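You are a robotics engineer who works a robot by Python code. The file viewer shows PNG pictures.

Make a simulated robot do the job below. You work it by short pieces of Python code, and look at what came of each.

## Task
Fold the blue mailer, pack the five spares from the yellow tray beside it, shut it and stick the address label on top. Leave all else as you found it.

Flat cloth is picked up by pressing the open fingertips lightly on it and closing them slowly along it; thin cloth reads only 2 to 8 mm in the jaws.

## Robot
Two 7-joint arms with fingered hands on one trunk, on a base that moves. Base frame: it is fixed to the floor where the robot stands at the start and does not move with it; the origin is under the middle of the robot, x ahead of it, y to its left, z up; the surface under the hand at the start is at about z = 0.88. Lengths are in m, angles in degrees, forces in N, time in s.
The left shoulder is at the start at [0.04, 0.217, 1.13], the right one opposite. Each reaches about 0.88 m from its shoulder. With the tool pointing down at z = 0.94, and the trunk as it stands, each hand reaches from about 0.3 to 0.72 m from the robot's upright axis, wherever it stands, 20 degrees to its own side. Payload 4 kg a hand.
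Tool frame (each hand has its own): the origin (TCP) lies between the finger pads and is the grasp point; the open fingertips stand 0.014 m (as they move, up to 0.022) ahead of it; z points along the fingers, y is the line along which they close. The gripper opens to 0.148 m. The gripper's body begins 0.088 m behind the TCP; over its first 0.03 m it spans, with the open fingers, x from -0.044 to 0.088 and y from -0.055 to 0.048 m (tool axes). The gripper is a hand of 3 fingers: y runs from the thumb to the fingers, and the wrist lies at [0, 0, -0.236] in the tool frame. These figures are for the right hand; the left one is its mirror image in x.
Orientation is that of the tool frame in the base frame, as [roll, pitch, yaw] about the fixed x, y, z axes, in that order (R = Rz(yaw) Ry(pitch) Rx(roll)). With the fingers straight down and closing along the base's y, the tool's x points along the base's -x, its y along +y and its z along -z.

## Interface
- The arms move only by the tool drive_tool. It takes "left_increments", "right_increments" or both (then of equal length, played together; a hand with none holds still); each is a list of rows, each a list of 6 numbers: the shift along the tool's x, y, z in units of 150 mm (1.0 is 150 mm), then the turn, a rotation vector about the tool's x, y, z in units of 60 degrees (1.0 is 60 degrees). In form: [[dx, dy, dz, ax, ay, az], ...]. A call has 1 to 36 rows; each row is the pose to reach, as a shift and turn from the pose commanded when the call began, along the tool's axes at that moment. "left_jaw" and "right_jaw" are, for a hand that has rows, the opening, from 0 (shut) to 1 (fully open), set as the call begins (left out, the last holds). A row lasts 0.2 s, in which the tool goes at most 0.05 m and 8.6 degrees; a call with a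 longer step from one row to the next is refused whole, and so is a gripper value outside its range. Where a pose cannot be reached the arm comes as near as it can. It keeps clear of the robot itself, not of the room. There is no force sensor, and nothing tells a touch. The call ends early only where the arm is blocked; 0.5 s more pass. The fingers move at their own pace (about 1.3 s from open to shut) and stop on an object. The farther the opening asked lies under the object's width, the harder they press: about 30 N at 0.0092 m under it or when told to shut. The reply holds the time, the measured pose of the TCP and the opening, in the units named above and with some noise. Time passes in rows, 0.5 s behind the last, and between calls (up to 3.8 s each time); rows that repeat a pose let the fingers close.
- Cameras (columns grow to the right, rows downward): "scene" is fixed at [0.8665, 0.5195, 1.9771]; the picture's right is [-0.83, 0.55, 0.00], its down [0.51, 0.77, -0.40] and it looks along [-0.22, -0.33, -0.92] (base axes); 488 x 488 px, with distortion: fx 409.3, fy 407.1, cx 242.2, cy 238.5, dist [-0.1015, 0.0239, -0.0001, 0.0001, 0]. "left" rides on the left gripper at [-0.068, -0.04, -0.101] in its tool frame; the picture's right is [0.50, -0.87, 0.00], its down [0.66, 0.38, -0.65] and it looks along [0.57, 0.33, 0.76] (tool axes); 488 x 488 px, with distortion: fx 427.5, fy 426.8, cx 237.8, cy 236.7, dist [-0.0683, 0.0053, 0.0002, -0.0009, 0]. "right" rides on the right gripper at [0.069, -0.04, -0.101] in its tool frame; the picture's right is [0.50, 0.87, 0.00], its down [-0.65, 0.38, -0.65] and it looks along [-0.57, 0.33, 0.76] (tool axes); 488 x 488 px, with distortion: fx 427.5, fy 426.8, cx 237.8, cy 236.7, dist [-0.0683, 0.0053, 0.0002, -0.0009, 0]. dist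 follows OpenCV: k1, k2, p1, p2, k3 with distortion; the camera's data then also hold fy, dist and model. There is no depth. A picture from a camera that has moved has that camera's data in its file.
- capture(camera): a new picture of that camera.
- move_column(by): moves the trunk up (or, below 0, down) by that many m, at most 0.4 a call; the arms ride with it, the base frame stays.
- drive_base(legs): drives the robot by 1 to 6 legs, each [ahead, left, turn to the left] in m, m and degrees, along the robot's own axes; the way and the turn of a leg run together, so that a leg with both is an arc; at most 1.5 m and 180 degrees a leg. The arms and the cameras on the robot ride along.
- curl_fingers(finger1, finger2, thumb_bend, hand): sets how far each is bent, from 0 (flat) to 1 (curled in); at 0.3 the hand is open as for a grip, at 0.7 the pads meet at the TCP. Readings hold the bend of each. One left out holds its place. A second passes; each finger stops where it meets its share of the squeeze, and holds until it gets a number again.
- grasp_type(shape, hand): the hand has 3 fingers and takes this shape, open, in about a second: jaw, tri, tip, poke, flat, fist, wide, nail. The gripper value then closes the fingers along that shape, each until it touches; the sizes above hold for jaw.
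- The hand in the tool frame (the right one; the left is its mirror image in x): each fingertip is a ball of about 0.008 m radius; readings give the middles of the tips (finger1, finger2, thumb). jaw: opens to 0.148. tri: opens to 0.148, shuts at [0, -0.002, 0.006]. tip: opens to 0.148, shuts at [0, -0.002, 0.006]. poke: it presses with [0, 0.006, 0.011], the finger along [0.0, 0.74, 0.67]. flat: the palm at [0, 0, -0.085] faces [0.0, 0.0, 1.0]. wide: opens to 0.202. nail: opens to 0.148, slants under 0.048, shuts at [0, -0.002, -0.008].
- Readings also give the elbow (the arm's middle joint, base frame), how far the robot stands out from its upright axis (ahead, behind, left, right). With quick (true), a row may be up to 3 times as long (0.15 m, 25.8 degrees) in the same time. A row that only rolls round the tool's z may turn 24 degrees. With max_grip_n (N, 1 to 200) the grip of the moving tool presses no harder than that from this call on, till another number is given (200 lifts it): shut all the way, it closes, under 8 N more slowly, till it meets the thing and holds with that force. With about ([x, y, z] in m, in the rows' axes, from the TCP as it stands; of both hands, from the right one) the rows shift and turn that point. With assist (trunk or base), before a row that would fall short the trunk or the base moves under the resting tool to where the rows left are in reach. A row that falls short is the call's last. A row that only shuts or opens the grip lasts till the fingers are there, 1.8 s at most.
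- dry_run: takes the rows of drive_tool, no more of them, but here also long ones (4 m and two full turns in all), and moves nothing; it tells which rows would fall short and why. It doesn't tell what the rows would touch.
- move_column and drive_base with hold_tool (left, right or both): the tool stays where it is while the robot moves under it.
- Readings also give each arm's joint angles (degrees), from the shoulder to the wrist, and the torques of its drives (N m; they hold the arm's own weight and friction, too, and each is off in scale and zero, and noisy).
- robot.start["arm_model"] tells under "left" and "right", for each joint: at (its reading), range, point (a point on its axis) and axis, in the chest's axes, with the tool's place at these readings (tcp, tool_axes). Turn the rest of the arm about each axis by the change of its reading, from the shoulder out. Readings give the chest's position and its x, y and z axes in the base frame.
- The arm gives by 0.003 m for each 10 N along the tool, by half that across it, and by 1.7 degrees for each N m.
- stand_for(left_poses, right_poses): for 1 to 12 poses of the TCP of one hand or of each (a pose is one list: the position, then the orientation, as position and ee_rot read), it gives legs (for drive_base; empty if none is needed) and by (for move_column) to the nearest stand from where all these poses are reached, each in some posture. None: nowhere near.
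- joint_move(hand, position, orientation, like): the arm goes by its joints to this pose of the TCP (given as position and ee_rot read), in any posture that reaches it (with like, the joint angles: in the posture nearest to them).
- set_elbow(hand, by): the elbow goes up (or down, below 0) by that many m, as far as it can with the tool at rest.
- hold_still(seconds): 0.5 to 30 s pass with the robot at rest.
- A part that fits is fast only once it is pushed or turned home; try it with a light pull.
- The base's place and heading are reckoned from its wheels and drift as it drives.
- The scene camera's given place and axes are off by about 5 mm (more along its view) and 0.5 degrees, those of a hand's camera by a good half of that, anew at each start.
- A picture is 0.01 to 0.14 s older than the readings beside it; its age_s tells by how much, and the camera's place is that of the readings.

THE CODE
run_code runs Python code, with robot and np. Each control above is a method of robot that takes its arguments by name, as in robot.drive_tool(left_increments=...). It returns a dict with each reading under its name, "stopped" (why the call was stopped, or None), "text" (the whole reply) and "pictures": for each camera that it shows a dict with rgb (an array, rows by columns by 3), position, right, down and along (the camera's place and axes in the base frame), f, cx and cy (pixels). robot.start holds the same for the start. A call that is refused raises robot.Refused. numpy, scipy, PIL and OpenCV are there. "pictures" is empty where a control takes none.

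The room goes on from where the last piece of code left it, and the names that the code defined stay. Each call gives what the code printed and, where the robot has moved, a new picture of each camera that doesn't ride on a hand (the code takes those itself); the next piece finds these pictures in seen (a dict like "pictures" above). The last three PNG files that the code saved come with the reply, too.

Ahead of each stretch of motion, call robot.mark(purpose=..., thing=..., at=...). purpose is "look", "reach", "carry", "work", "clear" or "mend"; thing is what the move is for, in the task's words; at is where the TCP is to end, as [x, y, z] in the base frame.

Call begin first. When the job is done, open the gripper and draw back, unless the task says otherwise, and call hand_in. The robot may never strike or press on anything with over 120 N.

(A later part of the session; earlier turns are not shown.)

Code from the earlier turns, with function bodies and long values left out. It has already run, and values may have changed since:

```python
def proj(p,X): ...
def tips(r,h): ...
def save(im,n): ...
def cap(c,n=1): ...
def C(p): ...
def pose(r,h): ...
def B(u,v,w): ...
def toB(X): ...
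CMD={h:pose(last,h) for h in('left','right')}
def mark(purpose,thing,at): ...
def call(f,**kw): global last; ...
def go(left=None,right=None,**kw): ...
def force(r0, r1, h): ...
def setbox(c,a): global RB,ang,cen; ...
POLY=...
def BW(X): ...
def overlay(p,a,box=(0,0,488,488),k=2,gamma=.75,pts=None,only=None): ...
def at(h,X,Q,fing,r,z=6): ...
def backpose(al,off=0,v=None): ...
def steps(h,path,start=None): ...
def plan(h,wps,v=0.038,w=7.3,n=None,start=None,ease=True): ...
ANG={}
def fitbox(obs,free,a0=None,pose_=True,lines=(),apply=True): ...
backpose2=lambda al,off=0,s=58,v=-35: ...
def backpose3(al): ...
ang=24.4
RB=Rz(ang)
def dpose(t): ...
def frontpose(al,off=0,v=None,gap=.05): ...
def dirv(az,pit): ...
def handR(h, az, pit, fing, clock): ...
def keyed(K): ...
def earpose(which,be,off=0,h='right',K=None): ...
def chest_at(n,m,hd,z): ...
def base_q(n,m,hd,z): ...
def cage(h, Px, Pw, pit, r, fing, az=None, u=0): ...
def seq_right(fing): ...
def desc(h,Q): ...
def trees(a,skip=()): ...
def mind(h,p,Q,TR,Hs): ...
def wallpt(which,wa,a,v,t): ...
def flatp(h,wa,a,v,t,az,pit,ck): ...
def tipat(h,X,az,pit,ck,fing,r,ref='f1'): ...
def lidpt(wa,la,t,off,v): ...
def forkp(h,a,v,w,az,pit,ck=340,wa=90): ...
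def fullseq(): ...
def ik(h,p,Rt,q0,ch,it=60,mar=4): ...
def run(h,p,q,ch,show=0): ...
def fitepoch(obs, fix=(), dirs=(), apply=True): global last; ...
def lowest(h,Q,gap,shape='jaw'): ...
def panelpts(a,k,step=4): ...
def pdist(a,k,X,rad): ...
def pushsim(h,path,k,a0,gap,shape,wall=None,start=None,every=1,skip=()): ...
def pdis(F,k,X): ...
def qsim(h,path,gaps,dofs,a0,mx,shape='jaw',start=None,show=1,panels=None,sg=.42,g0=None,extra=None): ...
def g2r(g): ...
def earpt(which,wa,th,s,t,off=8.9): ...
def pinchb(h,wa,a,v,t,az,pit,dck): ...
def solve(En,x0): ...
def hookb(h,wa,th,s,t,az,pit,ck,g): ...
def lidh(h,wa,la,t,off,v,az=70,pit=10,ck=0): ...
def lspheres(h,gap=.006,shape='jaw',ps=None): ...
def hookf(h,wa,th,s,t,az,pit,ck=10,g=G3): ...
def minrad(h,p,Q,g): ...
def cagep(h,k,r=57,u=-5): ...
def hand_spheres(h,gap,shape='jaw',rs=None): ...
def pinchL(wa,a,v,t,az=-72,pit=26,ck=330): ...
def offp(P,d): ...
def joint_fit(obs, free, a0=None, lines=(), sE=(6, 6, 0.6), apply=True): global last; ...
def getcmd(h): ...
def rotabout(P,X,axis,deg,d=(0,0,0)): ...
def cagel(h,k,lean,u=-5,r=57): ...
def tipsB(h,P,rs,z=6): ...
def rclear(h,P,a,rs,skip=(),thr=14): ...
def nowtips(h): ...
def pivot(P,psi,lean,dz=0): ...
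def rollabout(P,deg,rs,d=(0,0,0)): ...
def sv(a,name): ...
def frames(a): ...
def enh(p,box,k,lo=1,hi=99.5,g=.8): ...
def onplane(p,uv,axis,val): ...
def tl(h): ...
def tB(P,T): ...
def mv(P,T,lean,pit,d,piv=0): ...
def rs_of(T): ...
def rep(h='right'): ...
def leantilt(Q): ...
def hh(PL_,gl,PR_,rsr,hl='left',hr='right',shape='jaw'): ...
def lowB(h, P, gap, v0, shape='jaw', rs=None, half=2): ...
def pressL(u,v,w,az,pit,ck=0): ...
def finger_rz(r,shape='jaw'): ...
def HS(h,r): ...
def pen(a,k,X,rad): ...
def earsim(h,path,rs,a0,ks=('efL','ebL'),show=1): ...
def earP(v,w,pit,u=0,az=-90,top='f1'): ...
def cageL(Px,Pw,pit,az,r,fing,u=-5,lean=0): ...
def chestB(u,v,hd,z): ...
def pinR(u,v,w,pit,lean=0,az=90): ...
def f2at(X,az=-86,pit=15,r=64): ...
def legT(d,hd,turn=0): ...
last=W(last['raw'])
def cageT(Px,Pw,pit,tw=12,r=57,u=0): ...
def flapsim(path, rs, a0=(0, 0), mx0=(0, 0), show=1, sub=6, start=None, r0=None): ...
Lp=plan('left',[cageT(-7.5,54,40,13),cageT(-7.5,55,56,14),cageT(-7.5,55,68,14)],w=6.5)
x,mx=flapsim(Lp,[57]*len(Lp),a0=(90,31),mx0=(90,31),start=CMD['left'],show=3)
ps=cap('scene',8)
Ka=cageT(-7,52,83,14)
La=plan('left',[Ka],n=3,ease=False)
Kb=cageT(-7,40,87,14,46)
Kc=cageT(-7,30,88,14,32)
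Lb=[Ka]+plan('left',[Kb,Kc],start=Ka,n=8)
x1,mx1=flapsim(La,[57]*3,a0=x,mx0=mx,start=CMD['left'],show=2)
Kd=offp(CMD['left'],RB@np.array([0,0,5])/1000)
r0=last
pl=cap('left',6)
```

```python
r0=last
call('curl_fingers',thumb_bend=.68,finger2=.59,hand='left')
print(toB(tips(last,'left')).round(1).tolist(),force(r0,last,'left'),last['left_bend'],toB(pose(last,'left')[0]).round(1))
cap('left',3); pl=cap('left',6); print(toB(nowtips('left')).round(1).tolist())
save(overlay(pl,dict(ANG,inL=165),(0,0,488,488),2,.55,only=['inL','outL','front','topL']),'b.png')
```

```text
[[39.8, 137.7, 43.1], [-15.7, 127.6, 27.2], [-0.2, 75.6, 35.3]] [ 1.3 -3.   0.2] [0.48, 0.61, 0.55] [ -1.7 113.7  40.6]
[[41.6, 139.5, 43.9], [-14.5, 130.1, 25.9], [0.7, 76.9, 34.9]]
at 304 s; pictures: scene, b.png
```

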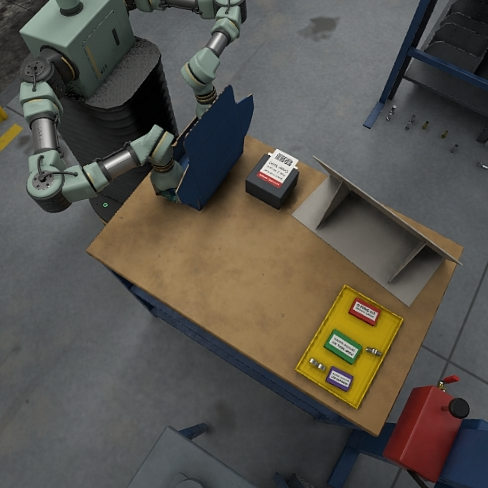

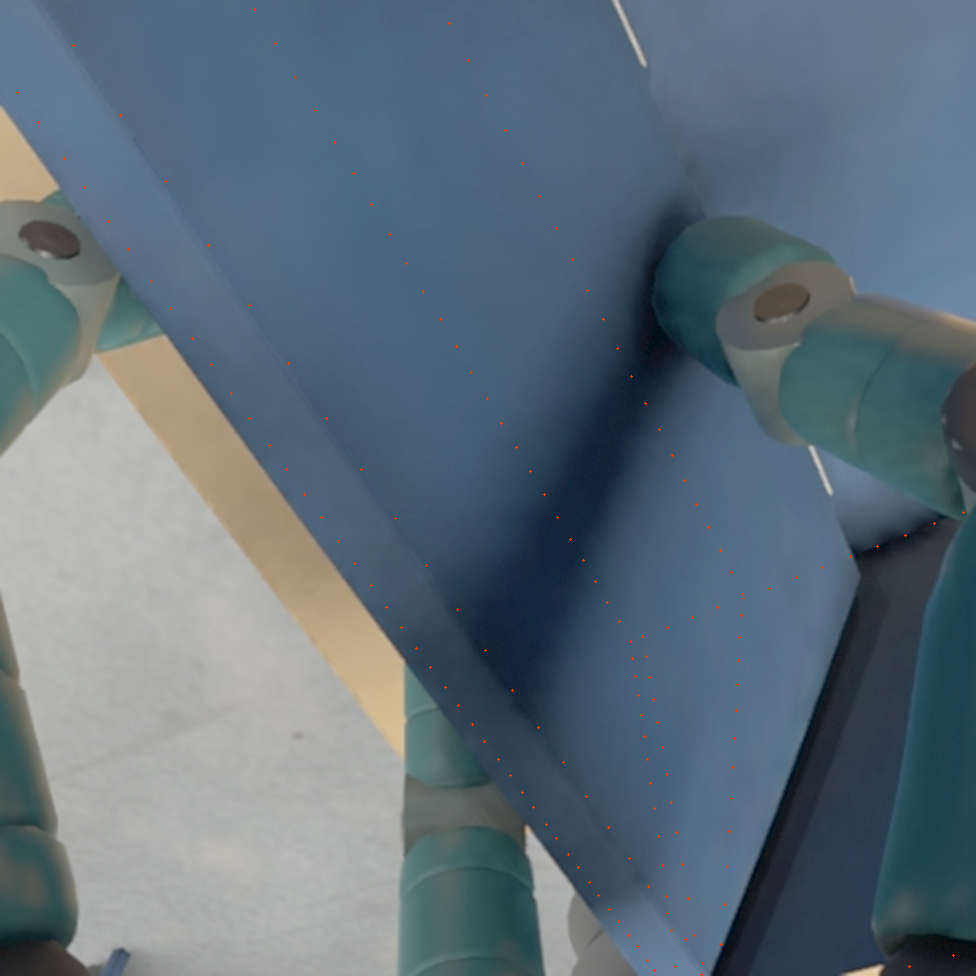

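```python
r0=last
call('curl_fingers',thumb_bend=.72,hand='left')
print(toB(tips(last,'left')).round(1).tolist(),force(r0,last,'left'),last['left_bend'],toB(pose(last,'left')[0]).round(1))
cap('left',3); pl=cap('left',6); print(toB(nowtips('left')).round(1).tolist())
save(overlay(pl,dict(ANG,inL=170),(0,0,488,488),2,.55,only=['inL','outL','front','topL']),'b.png')
```

```text
[[40.6, 138.7, 42.3], [-19.8, 129.8, 26.6], [2.1, 88.0, 30.3]] [ 2.4 -0.8 -1.9] [0.48, 0.6, 0.64] [ -0.8 114.8  39.7]
[[41.6, 139.5, 43.9], [-19.0, 130.0, 26.9], [1.6, 88.6, 30.9]]
at 306 s; pictures: scene, b.png
```

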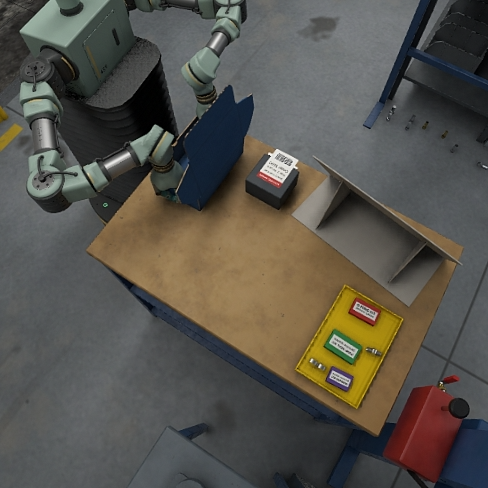

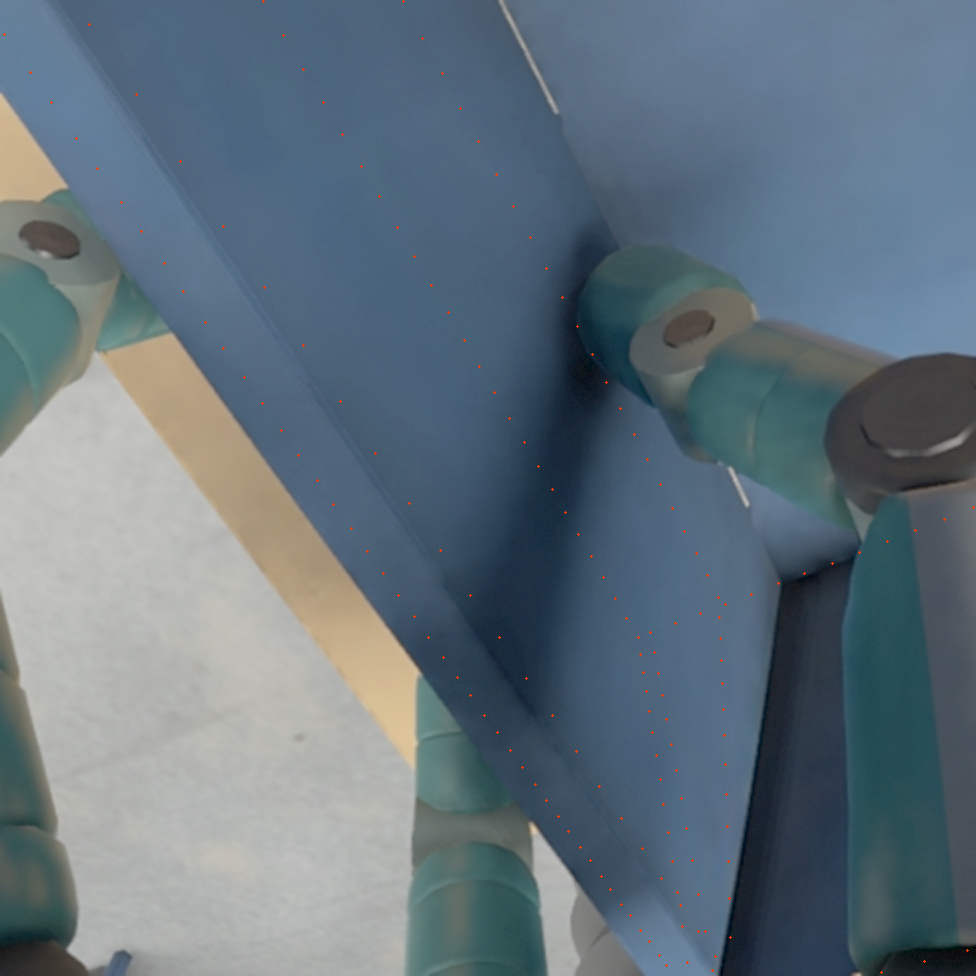

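```python
pl=cap('left',3); pr=cap('right',3); ps=cap('scene',3)
from PIL import Image
def up(p,k=2): return Image.fromarray(np.clip(p['rgb'],0,255).astype('uint8')).resize((488*k,488*k),Image.LANCZOS)
up(pl).save('a.png'); up(pr).save('b.png'); up(ps).save('c.png')
```

```text
at 306 s; pictures: a.png, b.png, c.png
```

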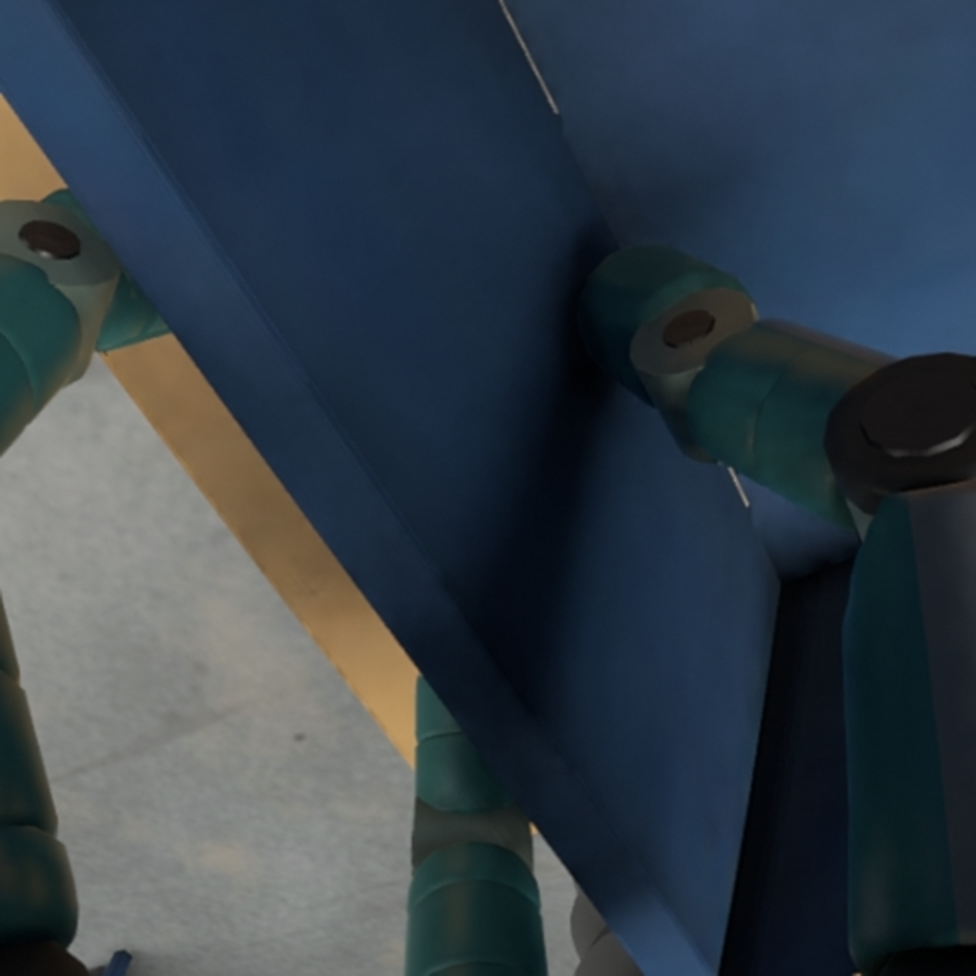

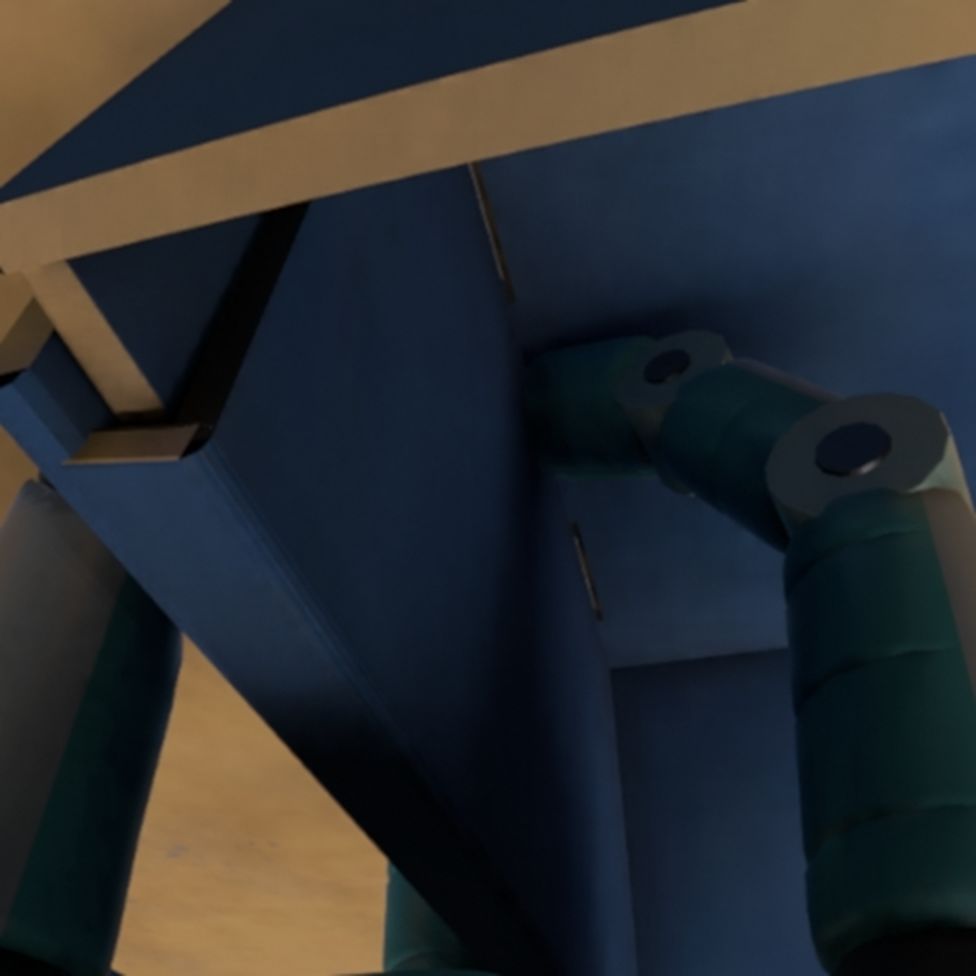

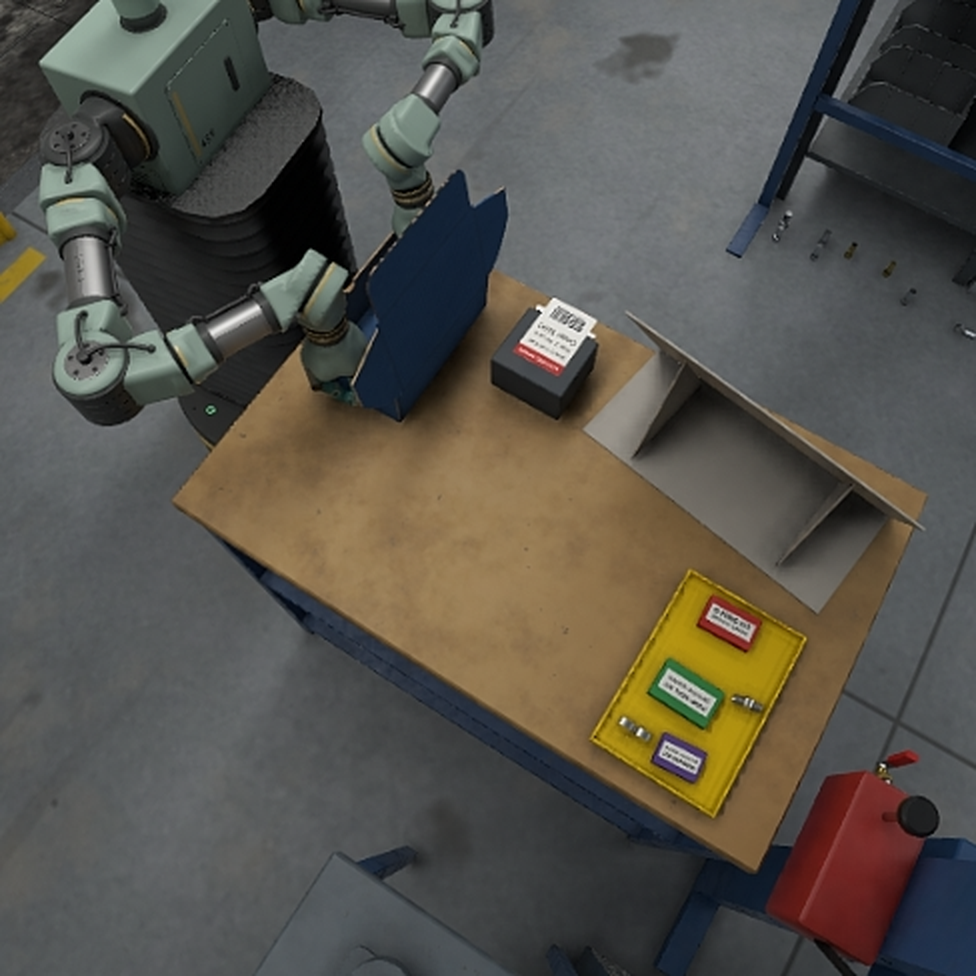

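```python
r0=last
mark('work','left inner wall of the blue mailer',pose(last,'left')[0])
call('curl_fingers',thumb_bend=0.76,hand='left'); rep('left')
print(toB(nowtips('left')).round(1).tolist())
pl=cap('left',3); save(enh(pl,(0,0,488,488),2),'a.png')
```

```text
[[39.6, 135.0, 43.2], [-21.0, 129.9, 26.3], [-0.9, 95.4, 33.5]] [0.48, 0.58, 0.68] F [-0.8 -7.4  0.1] other [ -10.8 -126.6   13.2] []
[[41.6, 139.5, 43.9], [-19.1, 134.4, 25.9], [1.3, 99.7, 32.9]]
at 307 s; pictures: scene, a.png
```

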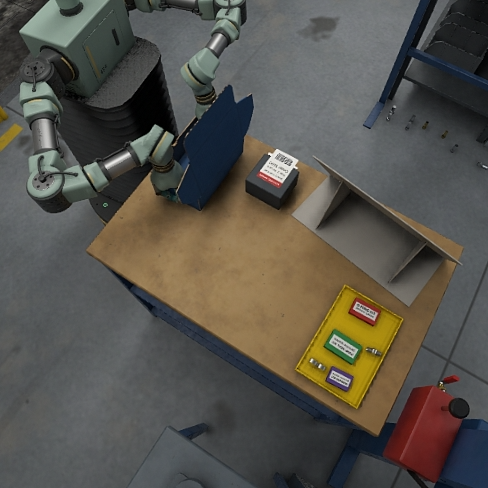

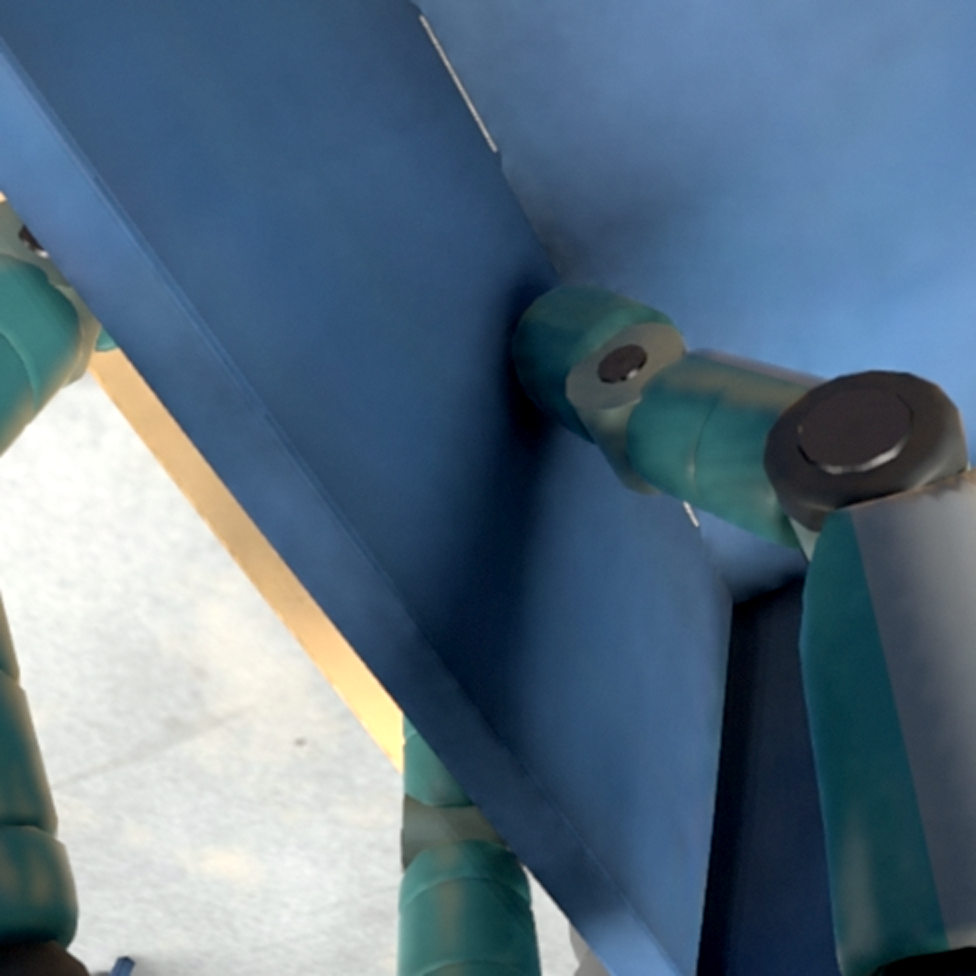

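```python
print(POLY['in'] if 'in' in POLY else POLY.keys())
for uv in [(420,16),(497,151),(697,526),(733,603)]:
    print(uv,np.round(onplane(C(pl),np.array(uv)/2,2,1.0),1))
for uv in [(0,40),(265,410),(430,640),(682,976)]:
    print('inner crease',uv,np.round(onplane(C(pl),np.array(uv)/2,2,89),1))
for uv in [(0,195),(100,330),(400,712),(585,935)]:
    print('outer crease',uv,np.round(onplane(C(pl),np.array(uv)/2,2,85),1))
a=dict(ANG); a.update(outL=90,inL=168,skL=-30)
save(overlay(pl,a,only=('inL','topL','outL','base','front')),'a.png')
print(toB(C(pl)['position']) if isinstance(C(pl),dict) else C(pl))
```

```text
[(0, -76), (80, -73), (80, 73), (0, 76)]
(420, 16) [52.5 95.1  1. ]
(497, 151) [27.6 94.6  1. ]
(697, 526) [-57.6  94.5   1. ]
(733, 603) [-79.4  95.3   1. ]
inner crease (0, 40) [ 60.2 113.8  89. ]
inner crease (265, 410) [ 25.3 113.7  89. ]
inner crease (430, 640) [ -3.1 113.8  89. ]
inner crease (682, 976) [-65.6 113.4  89. ]
outer crease (0, 195) [ 52.3 124.6  85. ]
outer crease (100, 330) [ 38.4 124.8  85. ]
outer crease (400, 712) [-12.9 124.4  85. ]
outer crease (585, 935) [-57.9 123.5  85. ]
[ 39.1348255   77.92452588 156.56164884]
at 307 s; pictures: a.png
```

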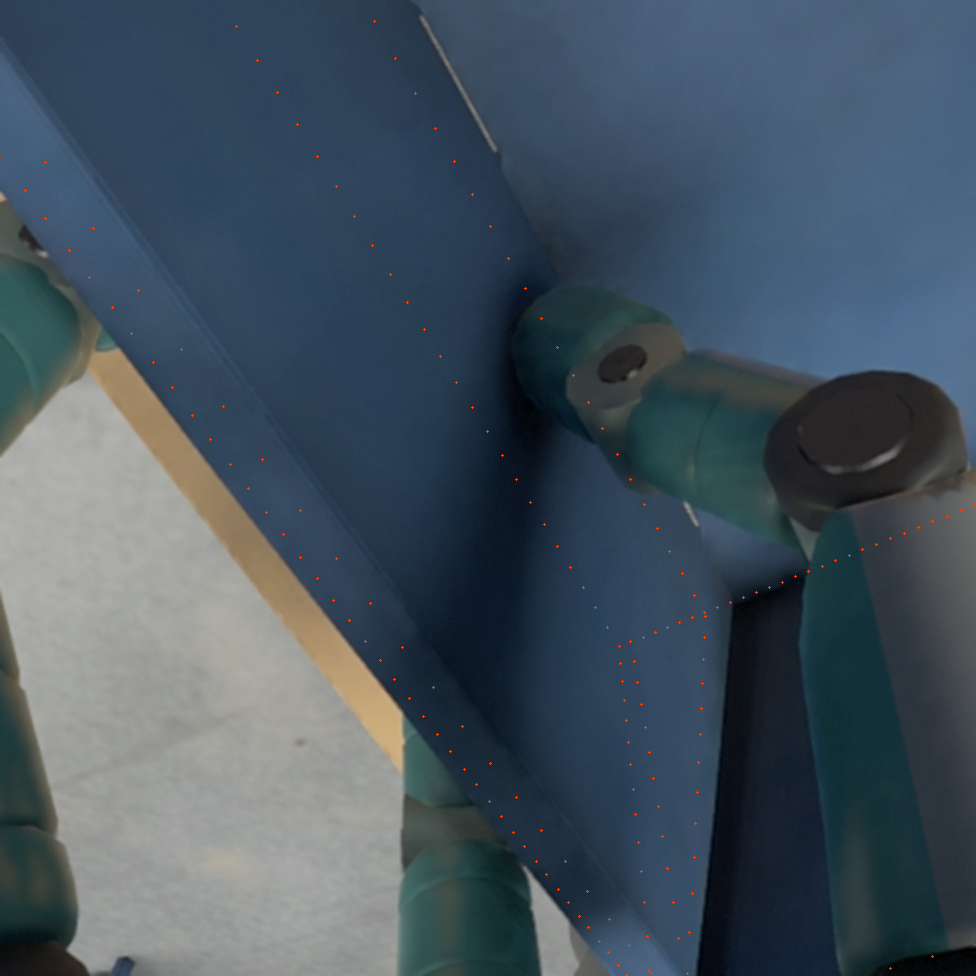

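```python
call('curl_fingers',thumb_bend=0.84,hand='left'); rep('left')
pl=cap('left',3); save(enh(pl,(0,0,488,488),2),'a.png')
```

```text
[[41.4, 138.3, 41.7], [-18.2, 129.3, 23.7], [0.3, 109.2, 36.1]] [0.48, 0.59, 0.69] F [-1.1 -2.3  0.3] other [ -10.8 -126.6   13.2] []
at 308 s; pictures: scene, a.png
```

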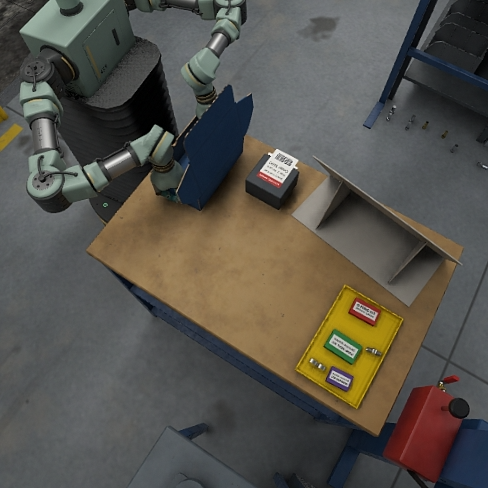

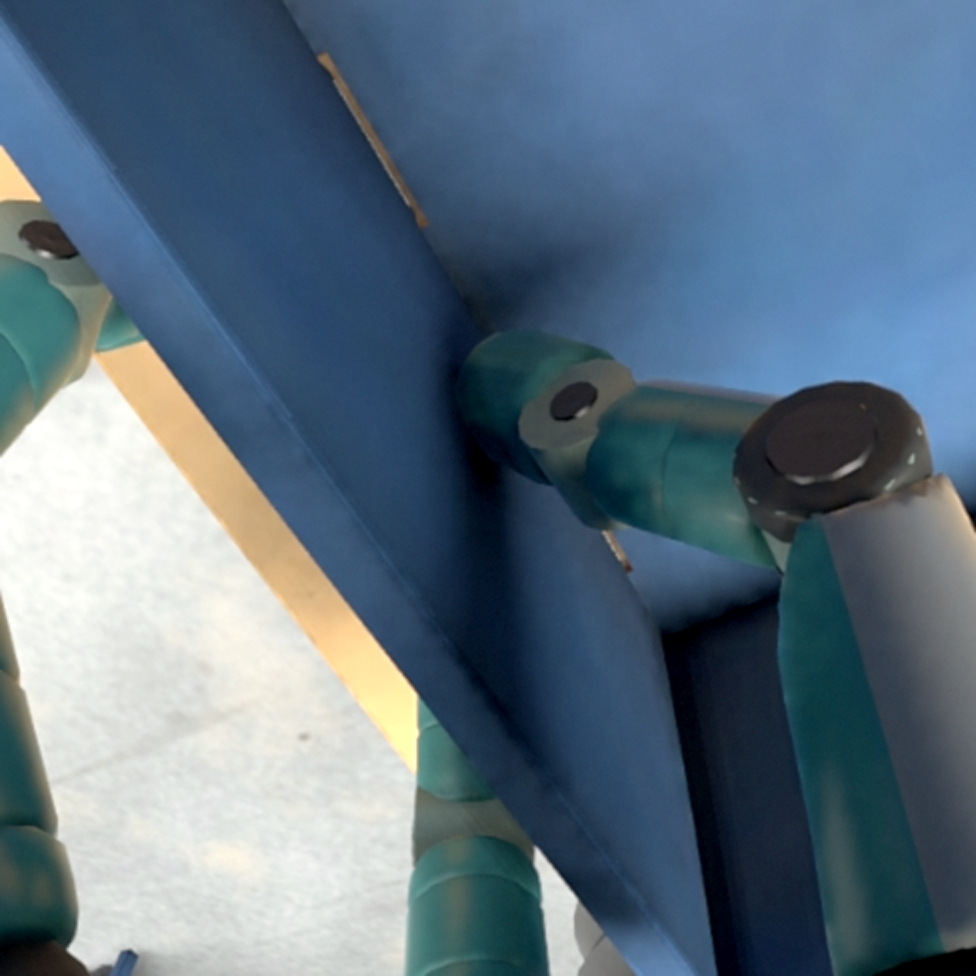

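```python
pl=cap('left',6)
A=enh(pl,(140,10,240,130),8); B_=enh(pl,(270,230,370,350),8)
save(np.hstack([A,B_]),'a.png')
for uv in [(324,56),(422,224),(630,570),(660,635)]:
    print(uv,np.round(onplane(C(pl),np.array(uv)/2,2,1.0),1))
for w in (85,87,89):
  print(w)
  for uv in [(0,20),(290,415),(440,635),(690,976)]:
    print('  inner crease',uv,np.round(onplane(C(pl),np.array(uv)/2,2,w),1))
for uv in [(0,146),(145,340),(418,695),(635,976)]:
    print('outer crease',uv,np.round(onplane(C(pl),np.array(uv)/2,2,85),1))
pr=cap('right',4); save(enh(pr,(0,0,488,488),2),'b.png')
```

```text
(324, 56) [ 55.  116.1   1. ]
(422, 224) [ 22.8 116.3   1. ]
(630, 570) [-61.6 115.1   1. ]
(660, 635) [-80.6 116.5   1. ]
85
  inner crease (0, 20) [ 62. 118.  85.]
  inner crease (290, 415) [ 22.6 117.   85. ]
  inner crease (440, 635) [ -5.7 117.6  85. ]
  inner crease (690, 976) [-72.3 117.3  85. ]
87
  inner crease (0, 20) [ 61.4 117.   87. ]
  inner crease (290, 415) [ 23. 116.  87.]
  inner crease (440, 635) [ -4.5 116.6  87. ]
  inner crease (690, 976) [-69.2 116.3  87. ]
89
  inner crease (0, 20) [ 60.7 115.9  89. ]
  inner crease (290, 415) [ 23.5 115.   89. ]
  inner crease (440, 635) [ -3.2 115.5  89. ]
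  inner crease (690, 976) [-66.  115.3  89. ]
outer crease (0, 146) [ 54.8 124.8  85. ]
outer crease (145, 340) [ 35.1 124.7  85. ]
outer crease (418, 695) [-11.9 124.2  85. ]
outer crease (635, 976) [-69.3 124.2  85. ]
at 308 s; pictures: a.png, b.png
```

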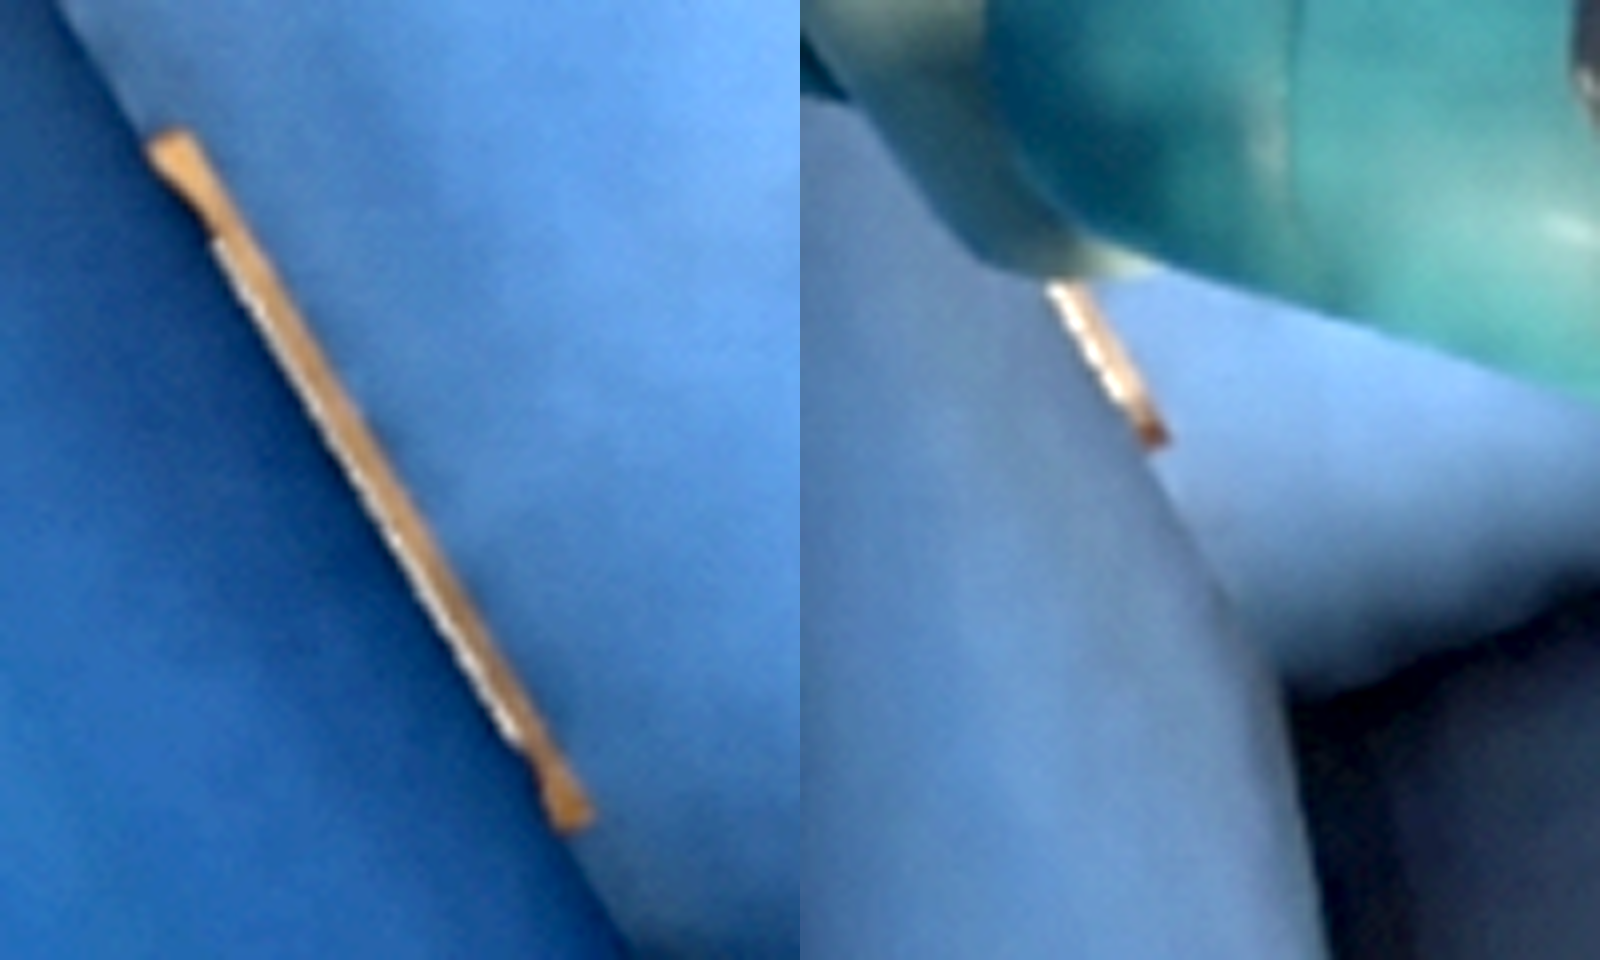

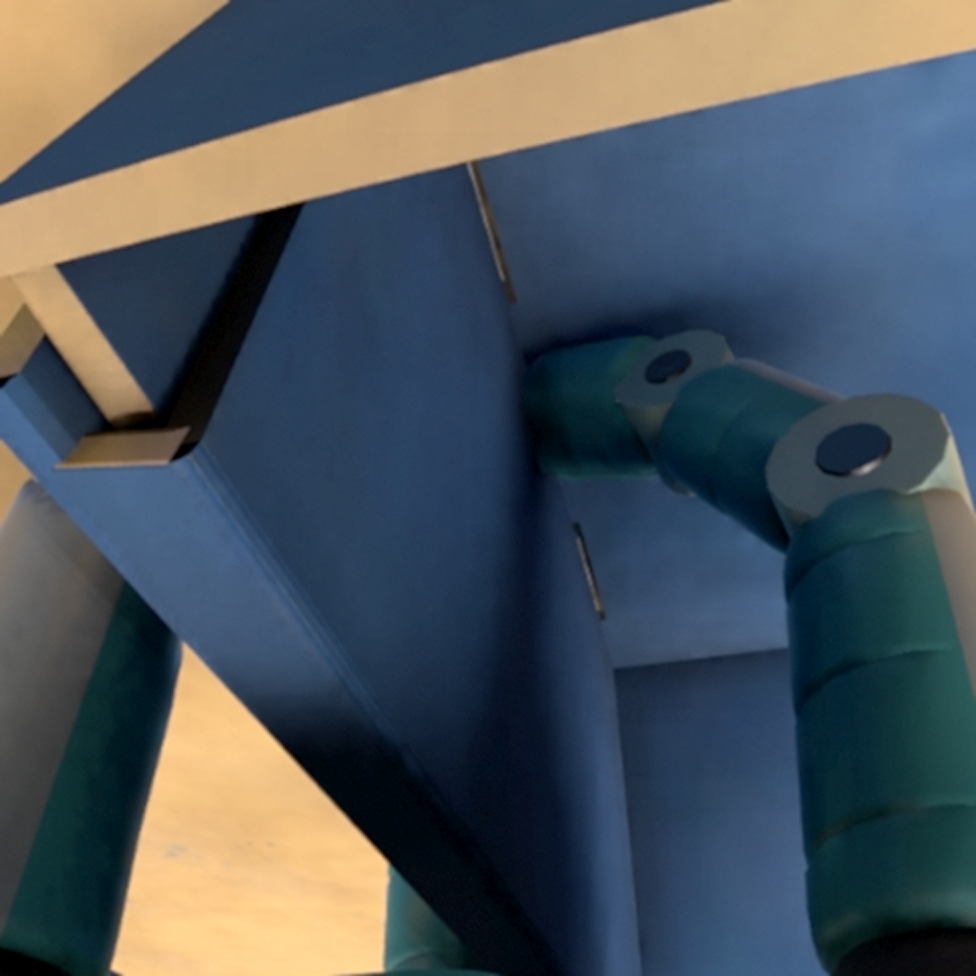

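```python
from scipy.ndimage import map_coordinates
def rect(p,us,vs,w):
    U,V=np.meshgrid(us,vs); X=BW(np.stack([U.ravel(),V.ravel(),np.full(U.size,w)],1)); uv=proj(C(p),X)
    return np.stack([map_coordinates(p['rgb'][...,c].astype(float),[uv[:,1],uv[:,0]],order=3,mode='constant').reshape(U.shape) for c in range(3)],-1)
def nrm(im,lo=1,hi=99):
    a,b=np.percentile(im[im>0],[lo,hi]); return (255*np.clip((im-a)/(b-a),0,1)**.7).astype('uint8')
us=np.arange(-85,85,.15); vs=np.arange(105,130,.1)
L=rect(pl,us,vs,85); R_=rect(pr,us,-vs,85)
Lb=rect(pl,us,vs,1); Rb=rect(pr,us,-vs,1)
save(np.vstack([nrm(L,1,70),nrm(R_,1,70),nrm(Lb),nrm(Rb)]),'a.png')
print(toB(C(pl)['position']),toB(C(pr)['position']))
```

```text
[ 38.86187331  80.6888755  155.97609615] [-96.67691988 -98.29997402 109.37592322]
at 308 s; pictures: a.png
```

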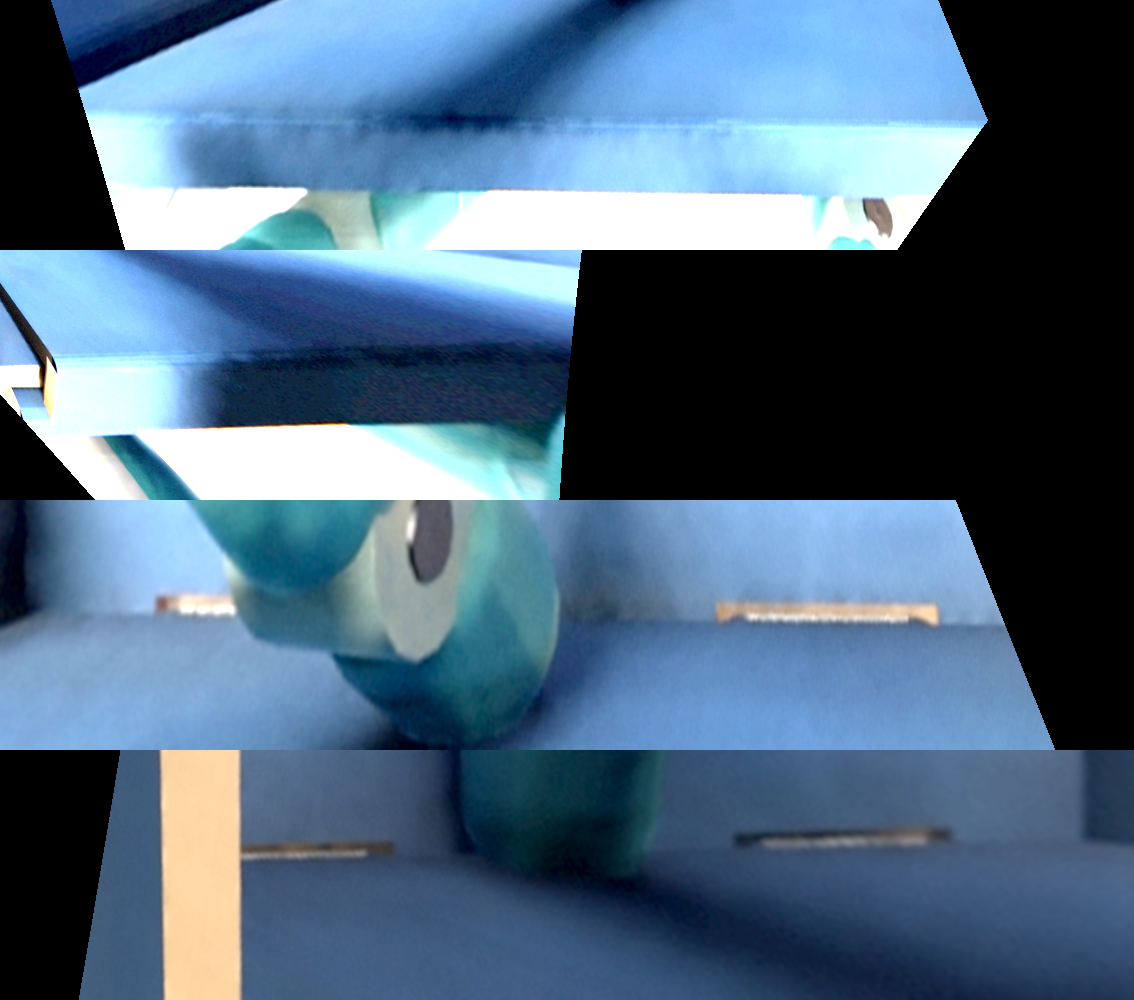

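```python
pl0=pl
call('curl_fingers',thumb_bend=0.64,hand='left'); rep('left')
pl=cap('left',6); 
L2=rect(pl,us,vs,85); Lb2=rect(pl,us,vs,1)
save(np.vstack([nrm(L,1,70),nrm(L2,1,70),nrm(Lb),nrm(Lb2)]),'a.png'); save(enh(pl,(0,0,488,488),2),'b.png')
```

```text
[[40.6, 140.0, 43.6], [-24.8, 129.8, 29.1], [0.2, 98.1, 35.7]] [0.48, 0.59, 0.64] F [0.  2.9 3.1] other [ -10.7 -126.6   13.2] []
at 309 s; pictures: scene, a.png, b.png
```

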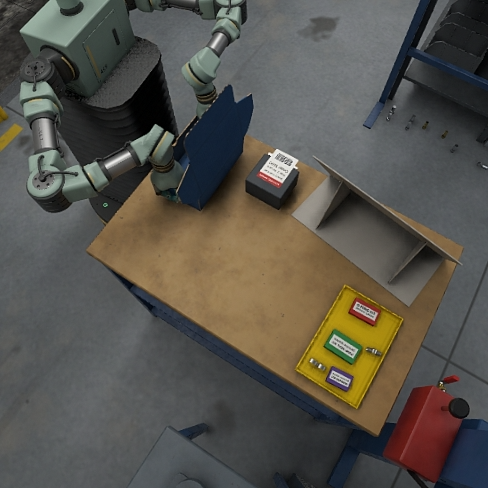

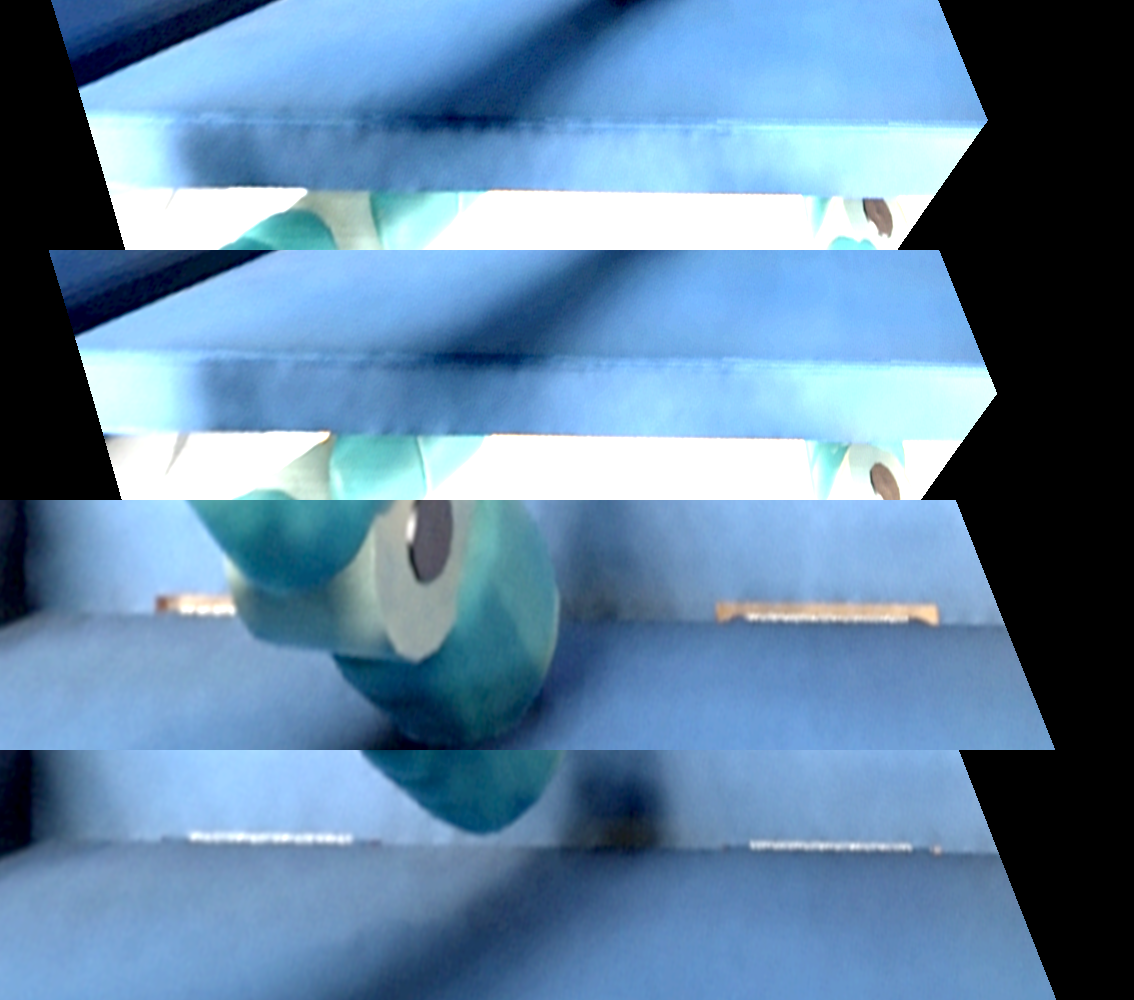

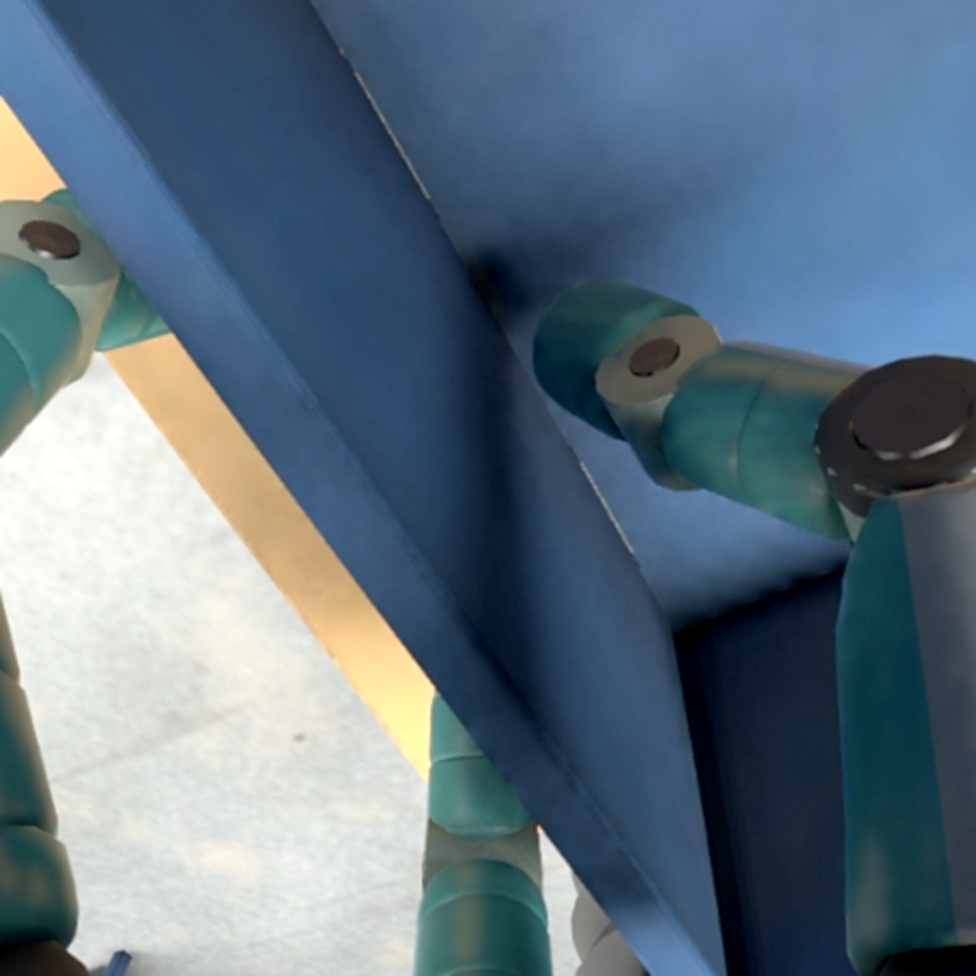

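```python
ps=cap('scene',8)
save(enh(ps,(0,300,330,488),4,g=.6),'a.png')
print(last['text'][:1500])
```

```text
time_s: 309.4
left_position: [0.511, -0.2058, 0.9229]
left_ee_rot: [-177.8, 14.3, -64.9]
left_finger_gap: 0.0449
left_shape: fingers
left_bend: [0.48, 0.59, 0.64]
left_fingertips: [[-0.041, 0.0239, 0.0067], [0.026, 0.014, 0.0049], [0.0003, -0.0178, 0.0059]]
left_joint angles: [93.2, 9.4, -90.0, 97.5, -133.2, 104.1, -40.2]
left_joint torques: [16.66, -0.53, 6.2, 0.28, 0.12, -0.21, 0.04]
left_elbow: [0.3088, -0.4364, 1.1488]
right_position: [0.7356, -0.1132, 0.8953]
right_ee_rot: [179.8, 4.9, -109.4]
right_finger_gap: 0.0049
right_shape: jaw
right_bend: [0.69, 0.71, 0.7]
right_fingertips: [[0.007, 0.014, 0.002], [-0.0056, 0.0018, 0.0044], [-0.0002, -0.0044, 0.0052]]
right_joint angles: [90.7, 53.7, -90.6, 112.7, 121.8, -111.2, 55.5]
right_joint torques: [-2.1, -2.21, -3.91, -0.42, -0.34, 1.51, -0.02]
right_elbow: [1.0116, -0.1625, 1.1324]
trunk travel left (down, up): [-0.297, 0.208]
robot x, y, heading: [0.7298, -0.6587, 120.9]
stands out: [0.564, 0.276, 0.299, 0.559]
chest position: [0.7298, -0.6577, 1.127]
chest axes: [[-0.5145, 0.8575, 0.0003], [-0.8575, -0.5145, -0.0005], [-0.0003, -0.0005, 1.0]]
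at 309 s; pictures: a.png
```

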